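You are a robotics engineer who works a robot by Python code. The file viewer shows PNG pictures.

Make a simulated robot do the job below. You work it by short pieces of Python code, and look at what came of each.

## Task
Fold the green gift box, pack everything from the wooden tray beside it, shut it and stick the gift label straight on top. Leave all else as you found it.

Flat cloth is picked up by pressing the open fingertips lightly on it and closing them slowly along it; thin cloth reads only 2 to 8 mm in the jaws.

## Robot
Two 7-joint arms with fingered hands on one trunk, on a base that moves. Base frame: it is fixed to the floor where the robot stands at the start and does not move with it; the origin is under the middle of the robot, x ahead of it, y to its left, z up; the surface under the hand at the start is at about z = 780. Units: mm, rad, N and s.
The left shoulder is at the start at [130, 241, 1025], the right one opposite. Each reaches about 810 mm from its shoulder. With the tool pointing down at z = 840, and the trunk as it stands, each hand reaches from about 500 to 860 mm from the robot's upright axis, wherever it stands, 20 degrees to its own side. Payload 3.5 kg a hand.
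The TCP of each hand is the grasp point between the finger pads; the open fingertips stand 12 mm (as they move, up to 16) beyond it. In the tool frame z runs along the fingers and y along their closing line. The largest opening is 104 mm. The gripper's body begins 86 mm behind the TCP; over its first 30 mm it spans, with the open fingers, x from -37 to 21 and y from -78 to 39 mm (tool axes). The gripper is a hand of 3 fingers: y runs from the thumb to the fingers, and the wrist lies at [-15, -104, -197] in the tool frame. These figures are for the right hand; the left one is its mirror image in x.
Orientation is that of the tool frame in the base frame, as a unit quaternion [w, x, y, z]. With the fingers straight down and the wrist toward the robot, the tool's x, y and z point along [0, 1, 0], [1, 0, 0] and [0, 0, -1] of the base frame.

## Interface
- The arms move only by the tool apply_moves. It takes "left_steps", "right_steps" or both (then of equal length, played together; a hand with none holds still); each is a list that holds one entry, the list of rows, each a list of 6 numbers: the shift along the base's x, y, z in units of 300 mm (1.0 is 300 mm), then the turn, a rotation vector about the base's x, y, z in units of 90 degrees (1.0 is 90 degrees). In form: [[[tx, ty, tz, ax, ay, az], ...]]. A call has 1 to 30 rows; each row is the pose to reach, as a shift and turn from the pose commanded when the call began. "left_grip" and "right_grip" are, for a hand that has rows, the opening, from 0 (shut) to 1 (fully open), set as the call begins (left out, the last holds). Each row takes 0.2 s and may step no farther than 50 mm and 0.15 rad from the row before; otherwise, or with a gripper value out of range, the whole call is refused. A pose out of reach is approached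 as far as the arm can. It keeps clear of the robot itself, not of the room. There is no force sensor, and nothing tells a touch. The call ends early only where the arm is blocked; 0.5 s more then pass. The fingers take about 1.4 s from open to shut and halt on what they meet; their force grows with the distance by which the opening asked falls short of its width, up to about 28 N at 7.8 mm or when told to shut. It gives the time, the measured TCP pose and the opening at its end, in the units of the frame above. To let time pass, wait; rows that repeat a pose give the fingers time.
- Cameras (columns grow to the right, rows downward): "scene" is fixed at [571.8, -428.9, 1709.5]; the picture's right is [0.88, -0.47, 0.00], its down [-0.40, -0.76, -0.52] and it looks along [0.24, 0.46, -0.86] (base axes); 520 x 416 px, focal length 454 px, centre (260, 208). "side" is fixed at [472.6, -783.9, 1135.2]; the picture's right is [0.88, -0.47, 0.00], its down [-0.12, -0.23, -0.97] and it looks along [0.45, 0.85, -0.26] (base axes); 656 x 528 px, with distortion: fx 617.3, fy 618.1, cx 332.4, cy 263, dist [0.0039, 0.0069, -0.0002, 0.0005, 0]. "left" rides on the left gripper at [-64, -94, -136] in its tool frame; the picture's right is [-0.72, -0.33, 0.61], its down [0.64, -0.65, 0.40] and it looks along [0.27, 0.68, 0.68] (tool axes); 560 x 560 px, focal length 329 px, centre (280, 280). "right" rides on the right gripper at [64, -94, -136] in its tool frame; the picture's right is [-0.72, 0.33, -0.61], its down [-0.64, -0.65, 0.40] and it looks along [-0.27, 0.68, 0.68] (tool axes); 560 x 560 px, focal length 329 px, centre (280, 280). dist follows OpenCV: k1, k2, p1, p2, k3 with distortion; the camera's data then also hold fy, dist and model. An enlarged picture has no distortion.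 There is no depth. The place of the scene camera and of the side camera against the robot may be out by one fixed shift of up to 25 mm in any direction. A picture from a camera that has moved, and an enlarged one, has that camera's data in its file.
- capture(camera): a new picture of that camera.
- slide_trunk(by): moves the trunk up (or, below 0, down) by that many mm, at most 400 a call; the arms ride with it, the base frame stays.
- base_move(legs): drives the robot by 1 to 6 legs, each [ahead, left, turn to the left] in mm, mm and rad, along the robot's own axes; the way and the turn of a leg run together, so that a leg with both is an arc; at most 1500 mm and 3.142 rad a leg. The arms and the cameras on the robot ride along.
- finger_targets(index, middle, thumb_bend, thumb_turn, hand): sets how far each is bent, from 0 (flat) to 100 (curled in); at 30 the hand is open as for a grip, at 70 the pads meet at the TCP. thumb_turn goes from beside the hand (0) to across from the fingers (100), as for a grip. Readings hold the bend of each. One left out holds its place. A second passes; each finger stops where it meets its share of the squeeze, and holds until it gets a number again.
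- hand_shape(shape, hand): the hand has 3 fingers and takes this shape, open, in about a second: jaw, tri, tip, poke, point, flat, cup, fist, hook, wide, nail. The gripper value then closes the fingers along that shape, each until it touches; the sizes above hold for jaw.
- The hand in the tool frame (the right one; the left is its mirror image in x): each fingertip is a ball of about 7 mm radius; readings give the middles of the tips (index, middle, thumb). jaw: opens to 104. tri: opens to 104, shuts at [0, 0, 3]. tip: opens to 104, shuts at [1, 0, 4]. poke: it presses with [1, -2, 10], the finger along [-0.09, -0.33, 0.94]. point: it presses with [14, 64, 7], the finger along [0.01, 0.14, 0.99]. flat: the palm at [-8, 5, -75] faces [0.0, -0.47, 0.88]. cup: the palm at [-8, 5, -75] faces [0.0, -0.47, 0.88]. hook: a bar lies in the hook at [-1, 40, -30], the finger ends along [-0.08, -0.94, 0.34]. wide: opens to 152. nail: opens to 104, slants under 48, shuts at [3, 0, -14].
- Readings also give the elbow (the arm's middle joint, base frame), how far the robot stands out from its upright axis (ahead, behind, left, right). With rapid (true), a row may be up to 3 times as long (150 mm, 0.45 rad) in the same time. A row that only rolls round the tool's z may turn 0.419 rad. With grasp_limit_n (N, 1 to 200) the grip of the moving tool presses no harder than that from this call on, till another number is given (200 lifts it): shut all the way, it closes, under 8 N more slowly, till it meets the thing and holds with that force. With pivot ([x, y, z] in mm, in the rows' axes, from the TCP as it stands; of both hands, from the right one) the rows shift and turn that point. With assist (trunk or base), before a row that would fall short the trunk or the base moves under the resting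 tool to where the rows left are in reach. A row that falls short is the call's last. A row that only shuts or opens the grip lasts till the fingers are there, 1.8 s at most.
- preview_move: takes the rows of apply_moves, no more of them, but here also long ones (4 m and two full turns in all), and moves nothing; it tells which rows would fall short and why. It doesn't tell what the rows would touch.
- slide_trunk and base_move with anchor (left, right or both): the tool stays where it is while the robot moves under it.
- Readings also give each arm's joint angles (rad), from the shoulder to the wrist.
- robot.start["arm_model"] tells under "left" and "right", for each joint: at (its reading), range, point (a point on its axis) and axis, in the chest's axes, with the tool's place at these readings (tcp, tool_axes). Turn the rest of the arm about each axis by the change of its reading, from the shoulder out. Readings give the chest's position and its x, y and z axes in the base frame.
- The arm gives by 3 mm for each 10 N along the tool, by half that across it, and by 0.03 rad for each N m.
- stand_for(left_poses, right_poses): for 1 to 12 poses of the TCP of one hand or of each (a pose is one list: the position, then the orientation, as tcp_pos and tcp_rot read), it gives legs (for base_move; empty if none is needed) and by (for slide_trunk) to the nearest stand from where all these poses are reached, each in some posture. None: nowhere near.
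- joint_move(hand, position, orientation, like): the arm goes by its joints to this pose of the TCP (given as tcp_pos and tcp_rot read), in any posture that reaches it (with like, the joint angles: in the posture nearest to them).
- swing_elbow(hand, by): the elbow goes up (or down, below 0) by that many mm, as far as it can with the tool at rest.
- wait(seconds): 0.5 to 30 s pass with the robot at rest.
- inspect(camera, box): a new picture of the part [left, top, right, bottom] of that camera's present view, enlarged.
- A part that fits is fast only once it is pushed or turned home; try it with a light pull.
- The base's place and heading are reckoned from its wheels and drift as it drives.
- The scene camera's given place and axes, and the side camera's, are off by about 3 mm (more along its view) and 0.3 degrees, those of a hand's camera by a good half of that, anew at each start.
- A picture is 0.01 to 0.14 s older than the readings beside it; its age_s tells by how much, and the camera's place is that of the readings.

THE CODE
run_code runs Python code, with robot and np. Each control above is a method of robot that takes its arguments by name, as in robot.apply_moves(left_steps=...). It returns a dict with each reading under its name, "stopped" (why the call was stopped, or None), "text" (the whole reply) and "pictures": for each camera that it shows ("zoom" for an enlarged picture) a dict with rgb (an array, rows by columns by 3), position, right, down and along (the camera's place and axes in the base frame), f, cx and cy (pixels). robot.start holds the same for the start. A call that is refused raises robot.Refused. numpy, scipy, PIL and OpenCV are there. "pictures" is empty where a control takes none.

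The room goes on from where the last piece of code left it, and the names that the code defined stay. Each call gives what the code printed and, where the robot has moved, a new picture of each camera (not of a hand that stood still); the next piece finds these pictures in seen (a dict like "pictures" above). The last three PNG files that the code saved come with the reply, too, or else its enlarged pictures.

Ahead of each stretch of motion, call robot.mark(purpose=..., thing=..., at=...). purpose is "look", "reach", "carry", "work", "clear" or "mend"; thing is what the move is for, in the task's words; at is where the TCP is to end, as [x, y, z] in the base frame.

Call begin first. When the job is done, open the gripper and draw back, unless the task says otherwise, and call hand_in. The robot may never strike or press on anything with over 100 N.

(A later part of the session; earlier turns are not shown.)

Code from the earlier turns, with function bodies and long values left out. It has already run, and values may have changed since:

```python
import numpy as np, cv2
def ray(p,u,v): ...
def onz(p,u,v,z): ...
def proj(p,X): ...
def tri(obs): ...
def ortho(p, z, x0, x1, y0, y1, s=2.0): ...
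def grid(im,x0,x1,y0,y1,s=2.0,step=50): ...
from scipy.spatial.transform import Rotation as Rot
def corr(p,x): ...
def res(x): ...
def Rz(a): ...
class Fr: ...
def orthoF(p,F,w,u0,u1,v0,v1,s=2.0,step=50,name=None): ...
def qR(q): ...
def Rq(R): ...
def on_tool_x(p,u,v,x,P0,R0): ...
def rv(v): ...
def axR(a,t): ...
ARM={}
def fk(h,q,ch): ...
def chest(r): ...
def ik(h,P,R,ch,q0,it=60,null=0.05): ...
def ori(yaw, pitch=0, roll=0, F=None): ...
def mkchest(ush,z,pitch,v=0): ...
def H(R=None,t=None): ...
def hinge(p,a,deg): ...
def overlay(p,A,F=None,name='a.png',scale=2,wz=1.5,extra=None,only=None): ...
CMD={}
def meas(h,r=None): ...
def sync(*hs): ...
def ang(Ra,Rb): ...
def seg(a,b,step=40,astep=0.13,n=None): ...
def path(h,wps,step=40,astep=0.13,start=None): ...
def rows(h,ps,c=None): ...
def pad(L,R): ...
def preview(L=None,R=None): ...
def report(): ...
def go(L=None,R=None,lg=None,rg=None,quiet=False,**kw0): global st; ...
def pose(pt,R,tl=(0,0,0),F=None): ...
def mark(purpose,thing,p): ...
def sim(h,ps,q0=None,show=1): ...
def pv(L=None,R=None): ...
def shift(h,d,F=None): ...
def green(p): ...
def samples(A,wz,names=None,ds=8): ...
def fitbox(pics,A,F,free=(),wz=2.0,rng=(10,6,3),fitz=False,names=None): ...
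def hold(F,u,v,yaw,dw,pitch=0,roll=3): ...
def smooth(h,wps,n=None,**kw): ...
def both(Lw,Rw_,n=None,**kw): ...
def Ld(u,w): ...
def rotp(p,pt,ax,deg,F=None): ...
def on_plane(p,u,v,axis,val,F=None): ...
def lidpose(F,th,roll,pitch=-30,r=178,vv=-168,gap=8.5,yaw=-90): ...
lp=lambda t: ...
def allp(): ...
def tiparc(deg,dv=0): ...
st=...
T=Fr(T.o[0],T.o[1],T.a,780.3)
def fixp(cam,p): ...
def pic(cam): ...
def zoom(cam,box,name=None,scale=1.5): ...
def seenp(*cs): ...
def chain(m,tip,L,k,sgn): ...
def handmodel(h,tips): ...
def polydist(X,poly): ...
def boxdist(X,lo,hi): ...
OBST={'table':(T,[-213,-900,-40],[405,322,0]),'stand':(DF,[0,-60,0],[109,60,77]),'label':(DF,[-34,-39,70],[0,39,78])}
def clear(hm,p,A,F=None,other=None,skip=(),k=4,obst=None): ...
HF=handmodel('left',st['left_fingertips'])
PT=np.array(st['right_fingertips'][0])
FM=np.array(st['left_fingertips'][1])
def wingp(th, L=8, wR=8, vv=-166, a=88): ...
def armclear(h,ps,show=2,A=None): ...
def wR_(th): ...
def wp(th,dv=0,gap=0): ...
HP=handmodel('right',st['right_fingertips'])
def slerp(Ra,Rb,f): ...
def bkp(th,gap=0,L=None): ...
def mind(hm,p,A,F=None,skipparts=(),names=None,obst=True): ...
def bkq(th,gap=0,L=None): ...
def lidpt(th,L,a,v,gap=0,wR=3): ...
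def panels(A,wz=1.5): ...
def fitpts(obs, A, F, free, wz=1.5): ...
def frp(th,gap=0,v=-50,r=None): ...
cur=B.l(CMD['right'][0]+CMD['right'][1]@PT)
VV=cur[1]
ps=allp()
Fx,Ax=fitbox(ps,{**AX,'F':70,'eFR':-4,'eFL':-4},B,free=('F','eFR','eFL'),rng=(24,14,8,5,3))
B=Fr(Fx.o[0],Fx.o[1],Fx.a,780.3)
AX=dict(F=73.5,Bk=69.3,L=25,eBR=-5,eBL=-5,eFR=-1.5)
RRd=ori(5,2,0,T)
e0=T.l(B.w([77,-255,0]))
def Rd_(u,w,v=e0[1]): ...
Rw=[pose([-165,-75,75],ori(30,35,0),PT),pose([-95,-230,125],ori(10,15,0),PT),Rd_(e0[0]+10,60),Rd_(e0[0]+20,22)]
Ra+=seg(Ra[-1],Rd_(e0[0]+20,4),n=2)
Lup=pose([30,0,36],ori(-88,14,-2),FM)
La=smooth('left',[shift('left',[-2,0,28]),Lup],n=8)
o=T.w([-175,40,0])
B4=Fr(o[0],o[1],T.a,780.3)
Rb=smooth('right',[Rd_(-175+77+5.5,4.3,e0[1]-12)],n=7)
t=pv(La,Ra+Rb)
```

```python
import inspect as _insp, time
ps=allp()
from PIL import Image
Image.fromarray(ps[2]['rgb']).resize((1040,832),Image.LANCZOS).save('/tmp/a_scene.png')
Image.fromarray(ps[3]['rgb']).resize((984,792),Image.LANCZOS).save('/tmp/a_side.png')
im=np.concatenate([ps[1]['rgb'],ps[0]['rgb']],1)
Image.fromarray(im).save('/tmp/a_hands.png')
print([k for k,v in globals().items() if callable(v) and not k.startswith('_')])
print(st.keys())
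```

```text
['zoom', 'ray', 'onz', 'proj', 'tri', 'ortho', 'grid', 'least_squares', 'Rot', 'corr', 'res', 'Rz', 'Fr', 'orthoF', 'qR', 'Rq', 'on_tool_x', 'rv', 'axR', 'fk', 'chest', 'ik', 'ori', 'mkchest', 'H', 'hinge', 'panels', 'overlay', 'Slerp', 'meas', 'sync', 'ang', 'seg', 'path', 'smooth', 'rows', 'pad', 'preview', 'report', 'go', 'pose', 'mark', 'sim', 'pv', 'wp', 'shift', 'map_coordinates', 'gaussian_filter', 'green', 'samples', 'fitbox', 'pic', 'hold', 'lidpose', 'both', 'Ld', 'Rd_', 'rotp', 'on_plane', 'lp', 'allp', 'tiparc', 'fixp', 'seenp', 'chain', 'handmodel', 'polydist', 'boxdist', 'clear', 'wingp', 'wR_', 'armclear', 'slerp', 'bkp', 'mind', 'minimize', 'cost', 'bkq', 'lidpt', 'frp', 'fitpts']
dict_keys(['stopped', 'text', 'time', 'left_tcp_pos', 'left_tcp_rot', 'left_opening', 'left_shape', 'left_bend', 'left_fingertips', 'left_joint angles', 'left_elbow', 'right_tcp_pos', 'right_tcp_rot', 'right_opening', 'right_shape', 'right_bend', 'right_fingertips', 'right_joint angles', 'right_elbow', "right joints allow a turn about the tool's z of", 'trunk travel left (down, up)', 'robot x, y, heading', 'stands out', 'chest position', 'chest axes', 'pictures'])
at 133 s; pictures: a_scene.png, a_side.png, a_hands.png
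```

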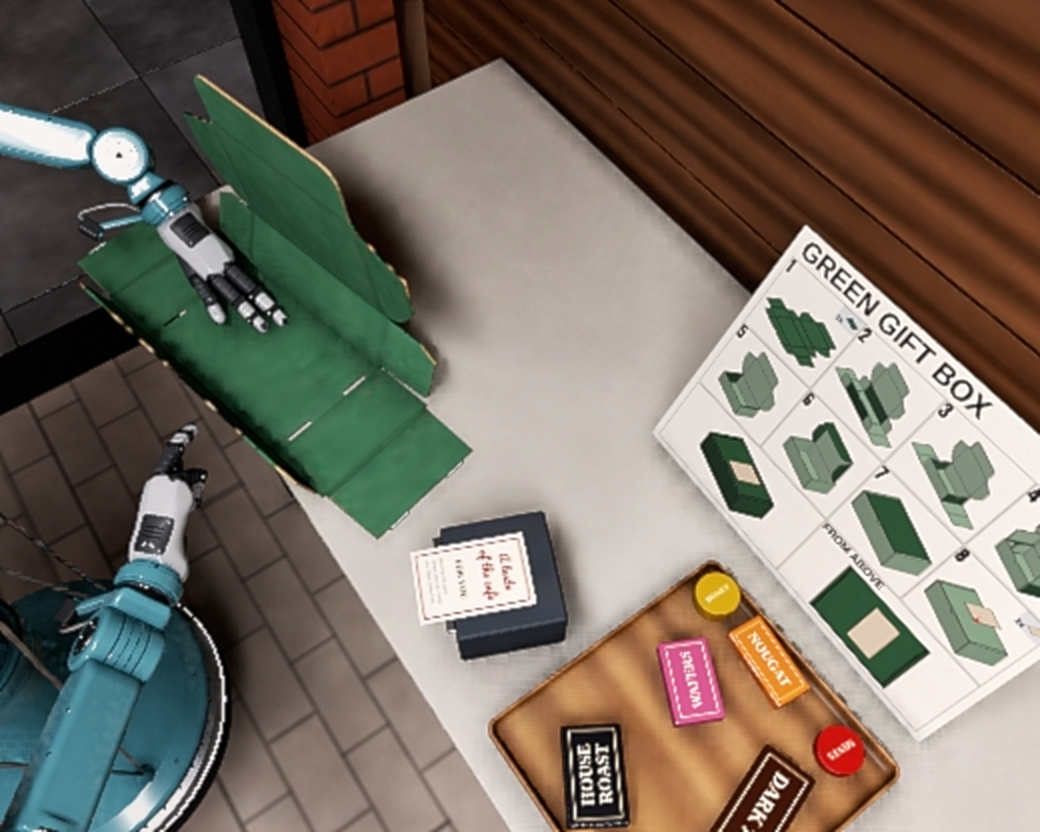

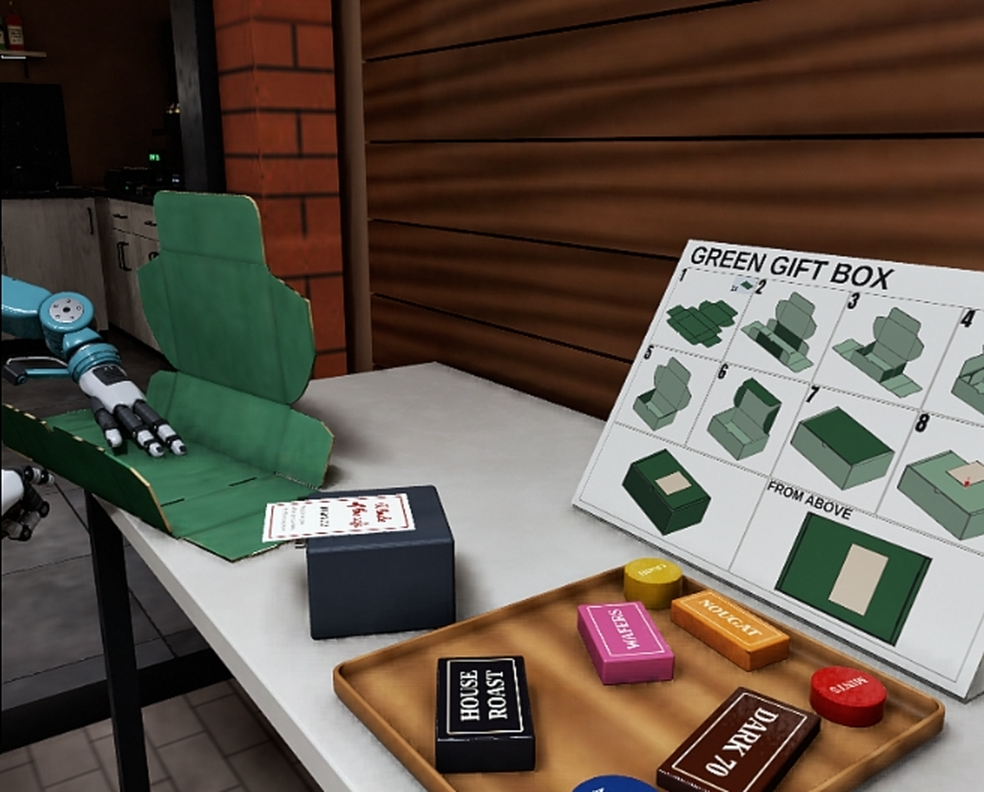

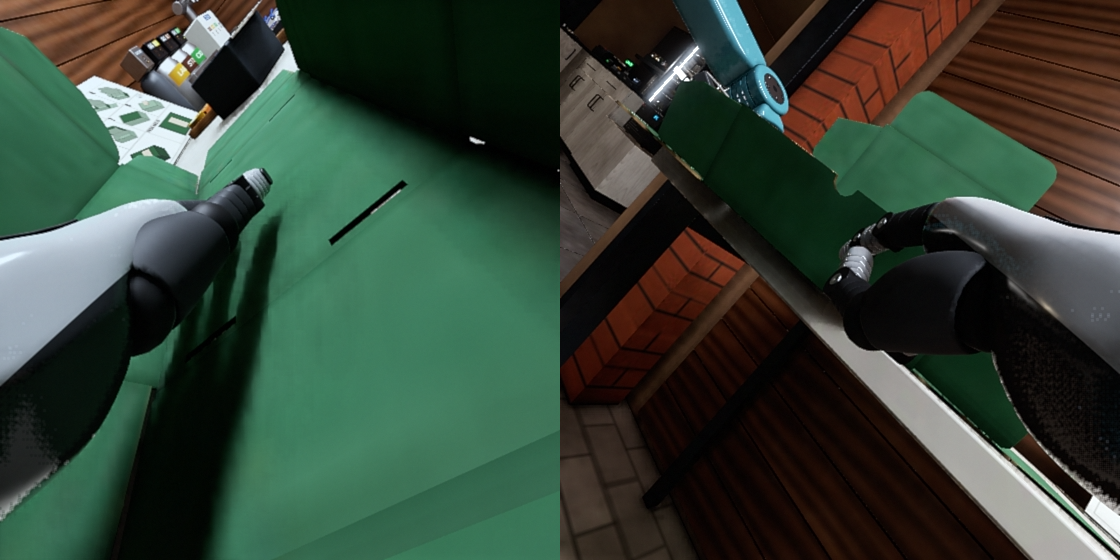

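```python
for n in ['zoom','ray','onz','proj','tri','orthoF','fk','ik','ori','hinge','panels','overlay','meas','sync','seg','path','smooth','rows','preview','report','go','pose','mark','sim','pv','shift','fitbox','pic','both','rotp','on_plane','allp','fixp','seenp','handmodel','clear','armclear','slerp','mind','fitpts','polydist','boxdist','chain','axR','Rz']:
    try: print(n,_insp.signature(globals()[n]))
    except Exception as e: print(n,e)
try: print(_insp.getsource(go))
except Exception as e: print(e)
print(st['text'])
print(B.__dict__,T.__dict__)
print(CMD)
print(OBST)
P=panels(AX); print(type(P)); 
for k,v in (P.items() if isinstance(P,dict) else enumerate(P)): print(k,np.round(v,0).tolist() if not isinstance(v,tuple) else v)
print(HP)
```

```text
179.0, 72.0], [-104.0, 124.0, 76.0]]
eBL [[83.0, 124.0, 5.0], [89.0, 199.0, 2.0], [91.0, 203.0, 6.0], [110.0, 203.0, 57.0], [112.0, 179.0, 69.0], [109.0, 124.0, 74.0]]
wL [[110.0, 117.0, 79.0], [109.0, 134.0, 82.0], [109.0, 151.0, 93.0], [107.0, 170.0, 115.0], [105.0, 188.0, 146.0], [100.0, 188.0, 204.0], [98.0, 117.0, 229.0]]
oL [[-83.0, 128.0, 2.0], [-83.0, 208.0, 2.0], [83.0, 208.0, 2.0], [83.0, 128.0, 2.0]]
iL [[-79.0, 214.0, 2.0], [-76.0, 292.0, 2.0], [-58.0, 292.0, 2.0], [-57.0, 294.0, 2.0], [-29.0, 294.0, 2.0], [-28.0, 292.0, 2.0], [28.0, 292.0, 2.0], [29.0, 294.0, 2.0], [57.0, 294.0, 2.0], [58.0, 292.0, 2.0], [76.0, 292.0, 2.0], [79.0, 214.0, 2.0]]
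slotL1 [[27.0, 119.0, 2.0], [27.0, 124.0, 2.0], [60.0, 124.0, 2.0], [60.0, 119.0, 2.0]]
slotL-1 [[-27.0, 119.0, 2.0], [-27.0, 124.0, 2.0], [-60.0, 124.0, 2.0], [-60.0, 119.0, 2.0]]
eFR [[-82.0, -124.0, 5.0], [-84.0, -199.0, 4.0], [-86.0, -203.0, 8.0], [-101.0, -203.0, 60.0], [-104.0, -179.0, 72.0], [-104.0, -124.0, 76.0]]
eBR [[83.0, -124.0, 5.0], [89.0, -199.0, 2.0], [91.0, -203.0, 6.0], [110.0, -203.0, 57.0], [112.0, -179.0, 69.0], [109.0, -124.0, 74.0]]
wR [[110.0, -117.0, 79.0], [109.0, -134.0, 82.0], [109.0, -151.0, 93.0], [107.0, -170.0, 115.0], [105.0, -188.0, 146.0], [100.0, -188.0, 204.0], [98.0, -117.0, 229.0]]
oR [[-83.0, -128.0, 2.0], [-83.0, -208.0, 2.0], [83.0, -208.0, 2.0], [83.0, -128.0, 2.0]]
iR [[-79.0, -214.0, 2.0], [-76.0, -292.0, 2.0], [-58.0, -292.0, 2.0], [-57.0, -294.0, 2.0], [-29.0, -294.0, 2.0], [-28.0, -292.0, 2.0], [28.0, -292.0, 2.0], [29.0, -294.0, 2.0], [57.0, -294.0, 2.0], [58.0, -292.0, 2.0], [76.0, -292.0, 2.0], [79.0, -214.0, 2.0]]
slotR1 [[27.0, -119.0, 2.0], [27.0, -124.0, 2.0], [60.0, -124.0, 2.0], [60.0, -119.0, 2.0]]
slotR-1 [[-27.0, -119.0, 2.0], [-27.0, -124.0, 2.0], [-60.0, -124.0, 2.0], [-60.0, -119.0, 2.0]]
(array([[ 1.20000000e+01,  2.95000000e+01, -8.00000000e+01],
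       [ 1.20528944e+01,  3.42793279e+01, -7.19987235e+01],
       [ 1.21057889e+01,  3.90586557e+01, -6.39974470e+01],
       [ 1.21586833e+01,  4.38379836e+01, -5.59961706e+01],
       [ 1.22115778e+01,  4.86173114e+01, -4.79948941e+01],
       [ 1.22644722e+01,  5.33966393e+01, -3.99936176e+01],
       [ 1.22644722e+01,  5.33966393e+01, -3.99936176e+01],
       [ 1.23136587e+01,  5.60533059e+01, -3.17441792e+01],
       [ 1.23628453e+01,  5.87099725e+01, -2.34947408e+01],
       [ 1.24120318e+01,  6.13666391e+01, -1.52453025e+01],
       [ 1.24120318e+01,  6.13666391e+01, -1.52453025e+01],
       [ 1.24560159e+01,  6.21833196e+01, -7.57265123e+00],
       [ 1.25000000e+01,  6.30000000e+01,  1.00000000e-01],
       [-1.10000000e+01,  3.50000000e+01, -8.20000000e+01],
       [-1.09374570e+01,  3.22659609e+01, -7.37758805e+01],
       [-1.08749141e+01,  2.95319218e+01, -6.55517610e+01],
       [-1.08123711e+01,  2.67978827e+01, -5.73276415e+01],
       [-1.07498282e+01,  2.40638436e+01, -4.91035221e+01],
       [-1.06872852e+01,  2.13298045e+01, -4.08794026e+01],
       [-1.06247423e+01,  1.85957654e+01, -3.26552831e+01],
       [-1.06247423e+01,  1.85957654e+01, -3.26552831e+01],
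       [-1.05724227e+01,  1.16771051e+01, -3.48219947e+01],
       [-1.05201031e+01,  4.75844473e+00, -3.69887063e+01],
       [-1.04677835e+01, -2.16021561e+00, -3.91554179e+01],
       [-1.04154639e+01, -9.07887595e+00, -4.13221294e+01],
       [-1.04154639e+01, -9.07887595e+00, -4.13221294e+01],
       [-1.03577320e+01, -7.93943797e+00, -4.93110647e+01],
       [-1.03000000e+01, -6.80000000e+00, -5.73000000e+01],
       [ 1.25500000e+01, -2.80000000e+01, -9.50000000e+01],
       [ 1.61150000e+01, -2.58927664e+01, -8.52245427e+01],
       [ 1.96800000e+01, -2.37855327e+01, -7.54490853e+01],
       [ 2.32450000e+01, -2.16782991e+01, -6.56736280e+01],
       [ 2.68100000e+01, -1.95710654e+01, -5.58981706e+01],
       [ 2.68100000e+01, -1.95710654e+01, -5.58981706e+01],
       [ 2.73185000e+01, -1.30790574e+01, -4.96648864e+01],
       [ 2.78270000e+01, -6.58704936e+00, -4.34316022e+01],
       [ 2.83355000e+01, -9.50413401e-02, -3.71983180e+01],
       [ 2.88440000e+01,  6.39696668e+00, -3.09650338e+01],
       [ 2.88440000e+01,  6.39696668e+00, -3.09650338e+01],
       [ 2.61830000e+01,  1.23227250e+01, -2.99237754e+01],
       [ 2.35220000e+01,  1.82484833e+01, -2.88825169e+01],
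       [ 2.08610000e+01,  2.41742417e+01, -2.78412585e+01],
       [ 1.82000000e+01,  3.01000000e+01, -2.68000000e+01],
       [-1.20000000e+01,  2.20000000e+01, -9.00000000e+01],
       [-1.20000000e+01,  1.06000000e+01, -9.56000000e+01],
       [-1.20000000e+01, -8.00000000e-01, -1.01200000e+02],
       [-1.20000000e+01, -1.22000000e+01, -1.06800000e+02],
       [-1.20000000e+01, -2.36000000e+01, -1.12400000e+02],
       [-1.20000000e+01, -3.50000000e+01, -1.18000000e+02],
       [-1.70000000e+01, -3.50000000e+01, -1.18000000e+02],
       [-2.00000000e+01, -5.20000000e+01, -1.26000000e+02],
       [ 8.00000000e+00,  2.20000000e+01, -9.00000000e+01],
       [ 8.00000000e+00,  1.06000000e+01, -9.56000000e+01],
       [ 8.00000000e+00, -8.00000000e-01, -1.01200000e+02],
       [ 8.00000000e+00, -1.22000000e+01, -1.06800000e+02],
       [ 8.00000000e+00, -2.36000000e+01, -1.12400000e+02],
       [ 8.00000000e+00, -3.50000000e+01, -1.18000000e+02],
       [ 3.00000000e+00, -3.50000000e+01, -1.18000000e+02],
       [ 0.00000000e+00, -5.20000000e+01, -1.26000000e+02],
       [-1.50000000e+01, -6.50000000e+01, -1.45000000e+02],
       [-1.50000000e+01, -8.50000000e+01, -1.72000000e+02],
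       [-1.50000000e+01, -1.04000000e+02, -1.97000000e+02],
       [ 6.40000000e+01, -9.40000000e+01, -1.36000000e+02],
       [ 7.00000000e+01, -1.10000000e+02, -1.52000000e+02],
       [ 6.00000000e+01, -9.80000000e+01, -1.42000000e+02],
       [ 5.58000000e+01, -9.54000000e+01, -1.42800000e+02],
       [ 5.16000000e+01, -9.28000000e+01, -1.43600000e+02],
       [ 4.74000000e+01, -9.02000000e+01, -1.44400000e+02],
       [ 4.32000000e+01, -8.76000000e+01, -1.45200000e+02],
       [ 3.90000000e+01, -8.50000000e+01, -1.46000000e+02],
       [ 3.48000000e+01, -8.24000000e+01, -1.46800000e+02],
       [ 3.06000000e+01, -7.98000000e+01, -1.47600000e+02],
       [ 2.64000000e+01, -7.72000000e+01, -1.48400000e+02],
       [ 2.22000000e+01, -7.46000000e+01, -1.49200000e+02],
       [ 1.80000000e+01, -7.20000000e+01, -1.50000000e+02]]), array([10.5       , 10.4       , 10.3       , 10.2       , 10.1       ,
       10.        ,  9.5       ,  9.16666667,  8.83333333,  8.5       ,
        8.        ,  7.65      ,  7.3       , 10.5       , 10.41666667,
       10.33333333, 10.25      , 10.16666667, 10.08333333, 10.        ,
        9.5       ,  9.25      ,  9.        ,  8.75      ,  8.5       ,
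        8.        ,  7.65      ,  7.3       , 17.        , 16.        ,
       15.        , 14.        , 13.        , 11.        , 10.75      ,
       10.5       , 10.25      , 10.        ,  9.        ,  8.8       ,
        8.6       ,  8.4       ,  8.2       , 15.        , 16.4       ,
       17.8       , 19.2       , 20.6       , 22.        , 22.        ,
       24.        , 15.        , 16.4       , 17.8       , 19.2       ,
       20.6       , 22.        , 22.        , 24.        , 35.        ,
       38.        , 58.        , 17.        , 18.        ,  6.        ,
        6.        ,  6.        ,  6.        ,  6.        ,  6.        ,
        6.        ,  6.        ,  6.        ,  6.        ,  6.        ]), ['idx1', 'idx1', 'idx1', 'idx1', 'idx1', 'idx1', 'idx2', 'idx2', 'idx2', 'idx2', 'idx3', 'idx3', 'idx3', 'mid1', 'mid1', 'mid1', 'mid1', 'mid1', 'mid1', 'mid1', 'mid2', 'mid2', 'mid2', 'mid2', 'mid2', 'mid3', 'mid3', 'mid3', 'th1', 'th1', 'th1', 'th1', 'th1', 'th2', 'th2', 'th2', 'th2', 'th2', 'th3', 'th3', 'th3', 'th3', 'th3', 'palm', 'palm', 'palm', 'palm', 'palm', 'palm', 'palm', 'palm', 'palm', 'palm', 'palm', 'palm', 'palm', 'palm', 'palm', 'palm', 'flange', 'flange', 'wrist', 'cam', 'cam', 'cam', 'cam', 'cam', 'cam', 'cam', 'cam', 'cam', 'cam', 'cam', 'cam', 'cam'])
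at 133 s; pictures: none, as the robot has not moved
```

```python
def prep(A,F=None):
    F=F or B;out=[]
    if A is None: return out
    for n,poly in panels(A).items():
        if n.startswith('slot'):continue
        W=F.w(poly);c=W.mean(0);Vt=np.linalg.svd(W-c)[2];a=((W-c)@Vt.T)[:,:2];b=np.roll(a,-1,0)
        out.append((n,c,Vt,a,b,b-a,((b-a)**2).sum(1),np.linalg.norm(W-c,axis=1).max()))
    return out
def pdist(X,pp):
    n,c,Vt,a,b,ab,l2,rad=pp;q=(X-c)@Vt.T
    w=q[:,None,:2]-a[None];tt=np.clip((w*ab).sum(-1)/l2,0,1);de=np.sqrt(((w-tt[...,None]*ab)**2).sum(-1).min(1))
    cond=((a[None,:,1]>q[:,None,1])!=(b[None,:,1]>q[:,None,1]))&(q[:,None,0]<a[None,:,0]+(q[:,None,1]-a[None,:,1])*ab[None,:,0]/(ab[None,:,1]+1e-12))
    de[cond.sum(1)%2==1]=0
    return np.hypot(de,np.abs(q[:,2]))-1.5
def sbox(X,lo,hi):
    d=np.maximum(np.array(lo)-X,X-np.array(hi));return np.linalg.norm(np.maximum(d,0),axis=1)+np.minimum(d.max(1),0)
def spheres(hm,p): return p[0]+hm[0]@p[1].T,hm[1]
def K(pt,tl,hm,A,R0,touch=(),F=None,wR=0,other=None,m=12,obst=None,wp=3,BF=None):
    # touch: panels that the finger ends may touch
    return dict(pt=(F or B).w(pt),tl=np.array(tl,float),hm=hm,A=A,P=prep(A,BF),R0=R0,touch=touch,wR=wR,other=other,m=m,obst=obst,wp=wp)
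TIPP=('idx3','mid3','th3')
def kres(h,k,q,ch,lo,hi):
    p,R,ps,As=fk(h,q,ch);C,r,nm=k['hm'];X=p+C@R.T;m=k['m']
    if 'mg' not in k:
        tip=np.array([n in k.get('tips',TIPP) for n in nm]);dt=np.linalg.norm(C-k['tl'],axis=1)
        k['mg']=np.minimum(m,2+0.25*dt);k['mt']=np.where(tip&(dt<k.get('tr',25)),-30,np.minimum(m,-2+0.2*dt))
    arm=np.array([ps[3]+(ps[5]-ps[3])*f for f in(0,.25,.5,.75)]);X2=np.r_[X,arm];r2=np.r_[r,66,48,48,48];mg=np.r_[k['mg'],25,20,20,15];mt=np.r_[k['mt'],25,20,20,15]
    pen=np.zeros(len(X2))
    for pp in k['P']:
        near=np.linalg.norm(X2-pp[1],axis=1)<pp[7]+r2+28
        if near.any(): pen[near]=np.maximum(pen[near],(mt if pp[0] in k['touch'] else mg)[near]-(pdist(X2[near],pp)-r2[near]))
    for n,(Fo,l_,h_) in {**OBST,**(k['obst'] or {})}.items(): pen=np.maximum(pen,(mt if n in k['touch'] else mg)-(sbox(Fo.l(X2),l_,h_)-r2))
    if k['other'] is not None:
        Xo,ro=k['other'];pen=np.maximum(pen,mg+5-(np.linalg.norm(X2[:,None]-Xo[None],axis=-1)-ro[None]).min(1)+r2)
    lim=np.maximum(0,np.maximum(lo+0.2-q,q-hi+0.2));lim[3]=max(0,0.5-q[3],q[3]-2.35)
    return np.r_[(p+R@k['tl']-k['pt'])*k['wp'],pen*0.7,lim*150,Rot.from_matrix(R@k['R0'].T).as_rotvec()*k['wR']],R
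def plan(h,keys,q0=None,ws=14,wq=6,it=25,ch=None,link=True,show=True):
    ch=ch or chest(st);lo,hi=ARM[h]['rg'].T;q0=np.array(st[h+'_joint angles'] if q0 is None else q0,float);Q=[];q=q0
    for k in keys:
        q,e,_=ik(h,k['pt']-k['R0']@k['tl'],k['R0'],ch,q,it=50,null=0.03);Q.append(q)
    Q=np.array(Q);n=len(keys);R00=fk(h,q0,ch)[1]
    def full(Q,jac):
        rs=[];Rs=[];Js=[];dR=[]
        for k,q in zip(keys,Q):
            r,R=kres(h,k,q,ch,lo,hi);rs.append(r);Rs.append(R.ravel())
            if jac:
                o=[kres(h,k,q+1e-4*e,ch,lo,hi) for e in np.eye(7)];Js.append(np.array([(x[0]-r)/1e-4 for x in o]).T);dR.append(np.array([(x[1]-R).ravel()/1e-4 for x in o]).T)
        c=sum(r@r for r in rs);Hh=np.zeros((7*n,7*n));g=np.zeros(7*n)
        for i in range(n):
            s=slice(7*i,7*i+7)
            if jac:Hh[s,s]+=Js[i].T@Js[i];g[s]+=Js[i].T@rs[i]
            if i==0 and not link: continue
            f=0.5 if i==0 else 1
            r=np.r_[(Rs[i]-(Rs[i-1] if i else R00.ravel()))*ws*f,(Q[i]-(Q[i-1] if i else q0))*wq*f];c+=r@r
            if jac:
                J=np.zeros((16,7*n));J[:,s]=np.r_[dR[i]*ws*f,np.eye(7)*wq*f]
                if i:J[:,7*i-7:7*i]=-np.r_[dR[i-1]*ws,np.eye(7)*wq]
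                Hh+=J.T@J;g+=J.T@r
        return c,Hh,g
    lam=100
    for _ in range(it):
        c,Hh,g=full(Q,True)
        for _2 in range(8):
            Qn=Q-np.linalg.solve(Hh+lam*np.eye(7*n),g).reshape(n,7);cn=full(Qn,False)[0]
            if cn<c:Q=Qn;lam=max(lam/3,1);break
            lam*=5
        else:break
        if c-cn<0.002*c and lam<200:break
    out=[]
    for i,(k,q) in enumerate(zip(keys,Q)):
        p,R,ps,_=fk(h,q,ch);e=np.linalg.norm(p+R@k['tl']-k['pt']);out.append((k['pt']-R@k['tl'],R))
        if show: print(i,np.round(B.l(k['pt'])),'ypr',ypr(R),'e%.0f'%e,np.round(q,1),clr(k['hm'],out[-1],k['P'],k['other'],k['obst']))
    plan.Q=Q
    return out
def ypr(R,F=None):
    Rd=np.array([[0,1,0],[1,0,0],[0,0,-1.]]).T;a=Rot.from_matrix((F or B).R.T@R@Rd.T).as_euler('ZYX',degrees=True);return [round(a[0]),round(-a[1]),round(a[2])]
def clr(hm,p,P,other=None,obst=None,k=3):
    X,r=spheres(hm,p);o={}
    for pp in P: d=pdist(X,pp)-r;o[pp[0]]=(d.min(),hm[2][d.argmin()])
    for n,(Fo,l_,h_) in {**OBST,**(obst or {})}.items(): d=sbox(Fo.l(X),l_,h_)-r;o[n]=(d.min(),hm[2][d.argmin()])
    if other is not None: d=(np.linalg.norm(X[:,None]-other[0][None],axis=-1)-other[1][None]).min(1)-r;o['other']=(d.min(),hm[2][d.argmin()])
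    return ' '.join(f"{n}/{v[1]}:{v[0]:.0f}" for n,v in sorted(o.items(),key=lambda x:x[1][0])[:k])
mir=lambda t:np.array(t,float)*[-1,1,1]
TP=np.array([[13.5,63.4,-0.5],[-10.3,-6.8,-57.3],[18.2,32,-27.5]]);TF=np.array([[11,92.4,-21.5],[-11.2,106.7,-19.1],[39.5,56.9,-46.7]])
HM={('right','point'):handmodel('right',TP),('left','point'):handmodel('left',mir(TP)),('right','flat'):handmodel('right',TF),('left','flat'):handmodel('left',mir(TF))}
PTL=mir(TP[0]);PTR=TP[0];FMR=TF[1]
def earpt(A,n,th,r=60,hh=35,off=8.8):
    s=1 if n[2]=='L' else -1;f=-1 if n[1]=='F' else 1
    M=(hinge([-81.5,0,1.5],[0,1,0],A['F']) if f<0 else hinge([81.5,0,1.5],[0,-1,0],A['Bk']))@hinge([0,s*124.5,1.5],[s,0,0],th)
    return (M@np.array([f*(81.5+hh),s*(124.5+r),1.5-off,1]))[:3]
Rh=pose([15,15,10],ori(84,11,2),FMR);oth=spheres(HM['right','flat'],Rh)
print('holder',clr(HM['right','flat'],Rh,prep(AX),k=6));armclear('right',path('right',[pose([-120,-60,130],ori(50,30,0),FMR),pose([0,0,80],ori(80,15,0),FMR),Rh]))
hm=HM['left','point'];ks=[]
A1={**AX,'F':78}
ks.append(K(earpt(AX,'eFL',-2,60,35,20),PTL,hm,AX,ori(-60,40,0),other=oth))
for th in(0,35,70,105,138): ks.append(K(earpt(A1,'eFL',th),PTL,hm,{**A1,'eFL':th},ori(-65,42,0),('eFL',),other=oth))
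A2={**AX,'eFL':72}
ks.append(K([25,160,50],PTL,hm,A2,ori(-75,42,0),other=oth))
ks.append(K([90,222,42],PTL,hm,A2,ori(-85,45,0),other=oth))
ks.append(K(earpt(AX,'eBL',-5,62,35,18),PTL,hm,A2,ori(-90,45,0),other=oth))
A3={**A2,'Bk':74}
for th in(0,35,70,105,138): ks.append(K(earpt(A3,'eBL',th),PTL,hm,{**A3,'eBL':th},ori(-90,42,0),('eBL',),other=oth))
t0=time.time();pl=plan('left',ks);print(time.time()-t0)
```

```text
holder base/mid3:-0 table/mid3:3 eFR/cam:15 F/th2:27 oR/th1:34 wR/wrist:52
arm (91, 'label', 10) q_end [ 0.97  0.27 -0.86  1.02  1.55 -1.26 -1.33] err 0.0 elb [-270. -288.  185.]
0 [-113.  184.   29.] ypr [-73, 34, -2] e0 [-0.3  0.8  0.1  1.9  2.  -0.9 -1.6] eFL/idx2:10 iL/mid1:27 oL/idx3:31
1 [-97. 185.  34.] ypr [-68, 38, -3] e0 [-0.3  0.6  0.2  1.8  2.  -0.9 -1.6] eFL/idx2:-1 iL/mid2:22 oL/idx3:27
2 [-62. 179.  41.] ypr [-65, 37, -10] e0 [-0.1  0.7  0.1  1.8  2.  -1.  -1.4] eFL/idx3:0 iL/mid2:16 oL/idx3:31
3 [-37. 153.  47.] ypr [-62, 35, -17] e0 [ 0.   0.6  0.   1.7  1.9 -1.1 -1.2] eFL/idx3:0 iL/mid2:20 oL/mid2:28
4 [-30. 117.  48.] ypr [-60, 33, -24] e0 [ 0.1  0.6 -0.1  1.7  1.8 -1.1 -1.1] eFL/idx3:0 oL/mid2:21 iL/mid2:23
5 [-43.  86.  45.] ypr [-59, 31, -31] e0 [ 0.2  0.6 -0.2  1.7  1.8 -1.1 -0.9] eFL/idx3:0 F/th2:12 oL/mid2:17
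6 [ 25. 160.  50.] ypr [-55, 25, -35] e0 [ 0.4  0.6 -0.1  1.3  1.9 -1.3 -0.9] iL/mid2:25 table/mid2:28 oL/mid1:30
7 [ 90. 222.  42.] ypr [-50, 19, -39] e0 [ 0.7  0.6 -0.2  0.9  1.8 -1.5 -1. ] eBL/idx3:15 iL/mid2:24 table/mid1:28
8 [116. 185.  26.] ypr [-48, 14, -44] e0 [ 0.9  0.5 -0.3  0.6  1.8 -1.5 -1. ] eBL/idx2:7 table/mid1:11 iL/mid2:20
9 [100. 185.  33.] ypr [-50, 14, -46] e0 [ 0.8  0.6 -0.3  0.6  1.8 -1.5 -1. ] eBL/idx3:0 iL/mid2:16 table/mid1:17
10 [ 65. 179.  43.] ypr [-53, 16, -48] e0 [ 0.7  0.6 -0.2  0.8  1.8 -1.6 -0.9] eBL/idx3:0 iL/mid2:21 table/mid2:24
11 [ 40. 153.  50.] ypr [-56, 17, -49] e0 [ 0.7  0.6 -0.2  1.   1.9 -1.5 -0.8] eBL/idx3:-0 iL/mid2:25 oL/mid1:27
12 [ 33. 117.  52.] ypr [-57, 18, -50] e0 [ 0.6  0.5 -0.3  1.   1.8 -1.5 -0.8] eBL/idx3:0 oL/mid2:26 iL/mid2:27
13 [46. 86. 48.] ypr [-56, 18, -50] e0 [ 0.7  0.5 -0.3  1.   1.8 -1.5 -0.8] eBL/idx3:-0 wL/mid1:15 oL/mid2:22
6.478799343109131
at 133 s; pictures: none, as the robot has not moved
```

```python
def chk(h,hm,ps,A,other=None,every=1,k=2):
    P=prep(A)
    for i,p in enumerate(ps):
        if i%every==0 or i==len(ps)-1:
            o=None if other is None else spheres(other[0],other[1][min(i,len(other[1])-1)])
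            print(' ',h[0],i,np.round(B.l(p[0])),clr(hm,p,P,o,k=k))
Lh=(pl[0][0]+B.R@np.array([-3,8,72.]),pl[0][1])
Lw=[pose([40,25,40],ori(-84,14,0),FM),pose([0,100,105],ori(-80,22,0),FM),Lh]
Rhov=pose([8,0,72],ori(83,12,2),FMR)
Rw=[pose([-135,-55,115],ori(48,34,0),PTR),pose([-60,-55,112],ori(68,20,0),PTR),Rhov]
L,R=both(Lw,Rw)
print(len(L),pv(L,R));chk('left',HM['left','flat'],L,AX);chk('right',HM['right','point'],R,AX,(HM['left','flat'],L));armclear('right',R)
```

```text
9 ok
  l 0 [ 21. 116. -30.] base/idx3:0 table/idx3:3
  l 1 [ 15. 128.  -3.] base/idx3:30 table/idx3:33
  l 2 [  1. 148.  15.] F/th2:46 eFL/th2:46
  l 3 [-13. 169.  32.] eFL/th2:38 F/th2:42
  l 4 [-31. 189.  46.] eFL/th2:32 F/th3:46
  l 5 [-55. 206.  53.] eFL/th2:32 F/th3:52
  l 6 [-81. 222.  57.] eFL/th3:46 F/idx3:50
  l 7 [-106.  238.   62.] eFL/idx3:49 F/idx3:61
  l 8 [-118.  245.   64.] eFL/idx3:54 F/idx3:70
  r 0 [-161.  -91.    9.] F/idx3:25 eFR/mid1:56
  r 1 [-161.  -97.   45.] F/idx3:21 eFR/mid1:45
  r 2 [-155. -103.   75.] F/idx3:33 eFR/mid1:48
  r 3 [-131. -107.   83.] F/idx3:28 eFR/mid1:38
  r 4 [-102. -111.   86.] F/idx3:31 eFR/mid2:35
  r 5 [ -74. -114.   87.] F/th2:30 eFR/th2:36
  r 6 [ -50. -109.   68.] F/th2:24 eFR/th2:29
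  r 7 [ -27. -102.   43.] F/th1:35 eFR/th1:36
  r 8 [-16. -98.  32.] base/idx3:35 table/idx3:38
arm (106, 'label', 8) q_end [ 0.96  0.36 -0.78  1.26  1.54 -1.34 -1.15] err 0.0 elb [-281. -316.  190.]
at 133 s; pictures: scene, side
```

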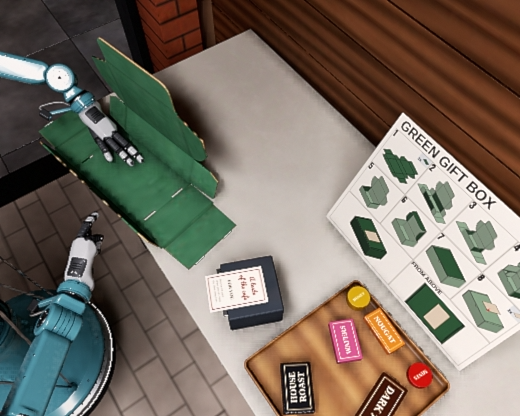

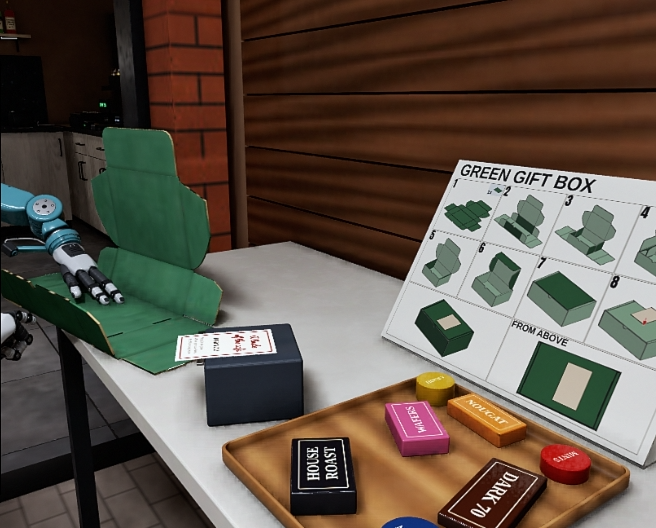

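```python
Lw=[shift('left',[0,0,45]),pose([0,100,105],ori(-80,22,0),FM),Lh]
L,R=both(Lw,Rw);print(len(L),pv(L,R))
mark('reach','green gift box',Lh)
if go(L,R):
    st=robot.hand_shape(shape='flat',hand='right');st=robot.hand_shape(shape='point',hand='left');report()
ps=allp();B1,A1=fitbox(ps,AX,B,free=('F','Bk','L'),rng=(6,3))
def show(ps,A,F=None,names=('scene','side','right','left'),ov=True,sc=2):
    d=dict(zip(('right','left','scene','side'),ps));f=lambda c,s:overlay(d[c],A,F,None,s) if ov else cv2.resize(d[c]['rgb'],None,fx=s,fy=s,interpolation=cv2.INTER_CUBIC)
    a=f('scene',3)[0:900,0:960];b=f('side',3)[300:1200,0:900]
    Image.fromarray(np.concatenate([a,b],1)).save('/tmp/fixed.png');Image.fromarray(np.concatenate([f('left',1.5),f('right',1.5)],1)).save('/tmp/hands.png')
show(ps,A1,B1)
```

```text
9 ok
["left joints allow a turn about the tool's z of: [2.967, -1.222]", "right joints allow a turn about the tool's z of: [2.618, -1.047]"]
l tcp [-117.2  243.4   62.9] meas-cmd [ 0.6 -1.7 -1.1] rot [ 0.   0.2 -0.1] open 0.1 q [-0.64, 1.34, 0.11, 2.07, 2.83, -0.55, -1.99]
   tips [[-107.6, 177.5, 135.2], [-83.1, 173.2, 138.0], [-149.0, 213.3, 135.6]] [0.0, 0.0, 32.0, 0.0]
r tcp [-16.4 -98.7  32.3] meas-cmd [-0.4 -0.4  0.8] rot [ 0.4  0.1 -0.1] open 0.1 q [0.97, 0.37, -0.79, 1.25, 1.56, -1.33, -1.16]
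   tips [[-23.0, -35.5, 45.8], [-6.4, -118.9, 86.4], [-30.6, -73.2, 65.6]] [29.0, 100.0, 99.0, 87.0]
l tcp [-117.1  243.6   62.7] meas-cmd [ 0.8 -1.6 -1.3] rot [0.  0.1 0.1] open 0.1 q [-0.64, 1.35, 0.11, 2.07, 2.83, -0.55, -1.99]
   tips [[-115.4, 189.9, 98.2], [-116.6, 281.5, 101.3], [-130.2, 227.1, 105.2]] [26.0, 97.0, 100.0, 65.0]
r tcp [-16.3 -98.6  32.3] meas-cmd [-0.3 -0.3  0.8] rot [ 0.1 -0.2  0. ] open 0.1 q [0.97, 0.37, -0.79, 1.26, 1.55, -1.33, -1.16]
   tips [[-16.1, -10.7, 73.0], [7.6, -0.1, 74.0], [-49.7, -49.0, 90.5]] [1.0, 0.0, 32.0, 1.0]
n [125, 341, 386, 306] med 0.88 in T [-163.9   42.9   -0. ] 12.3 {'F': np.float64(75.1), 'Bk': np.float64(68.8), 'L': np.float64(25.6)}
at 138 s; pictures: scene, right, left, side, fixed.png, hands.png
```

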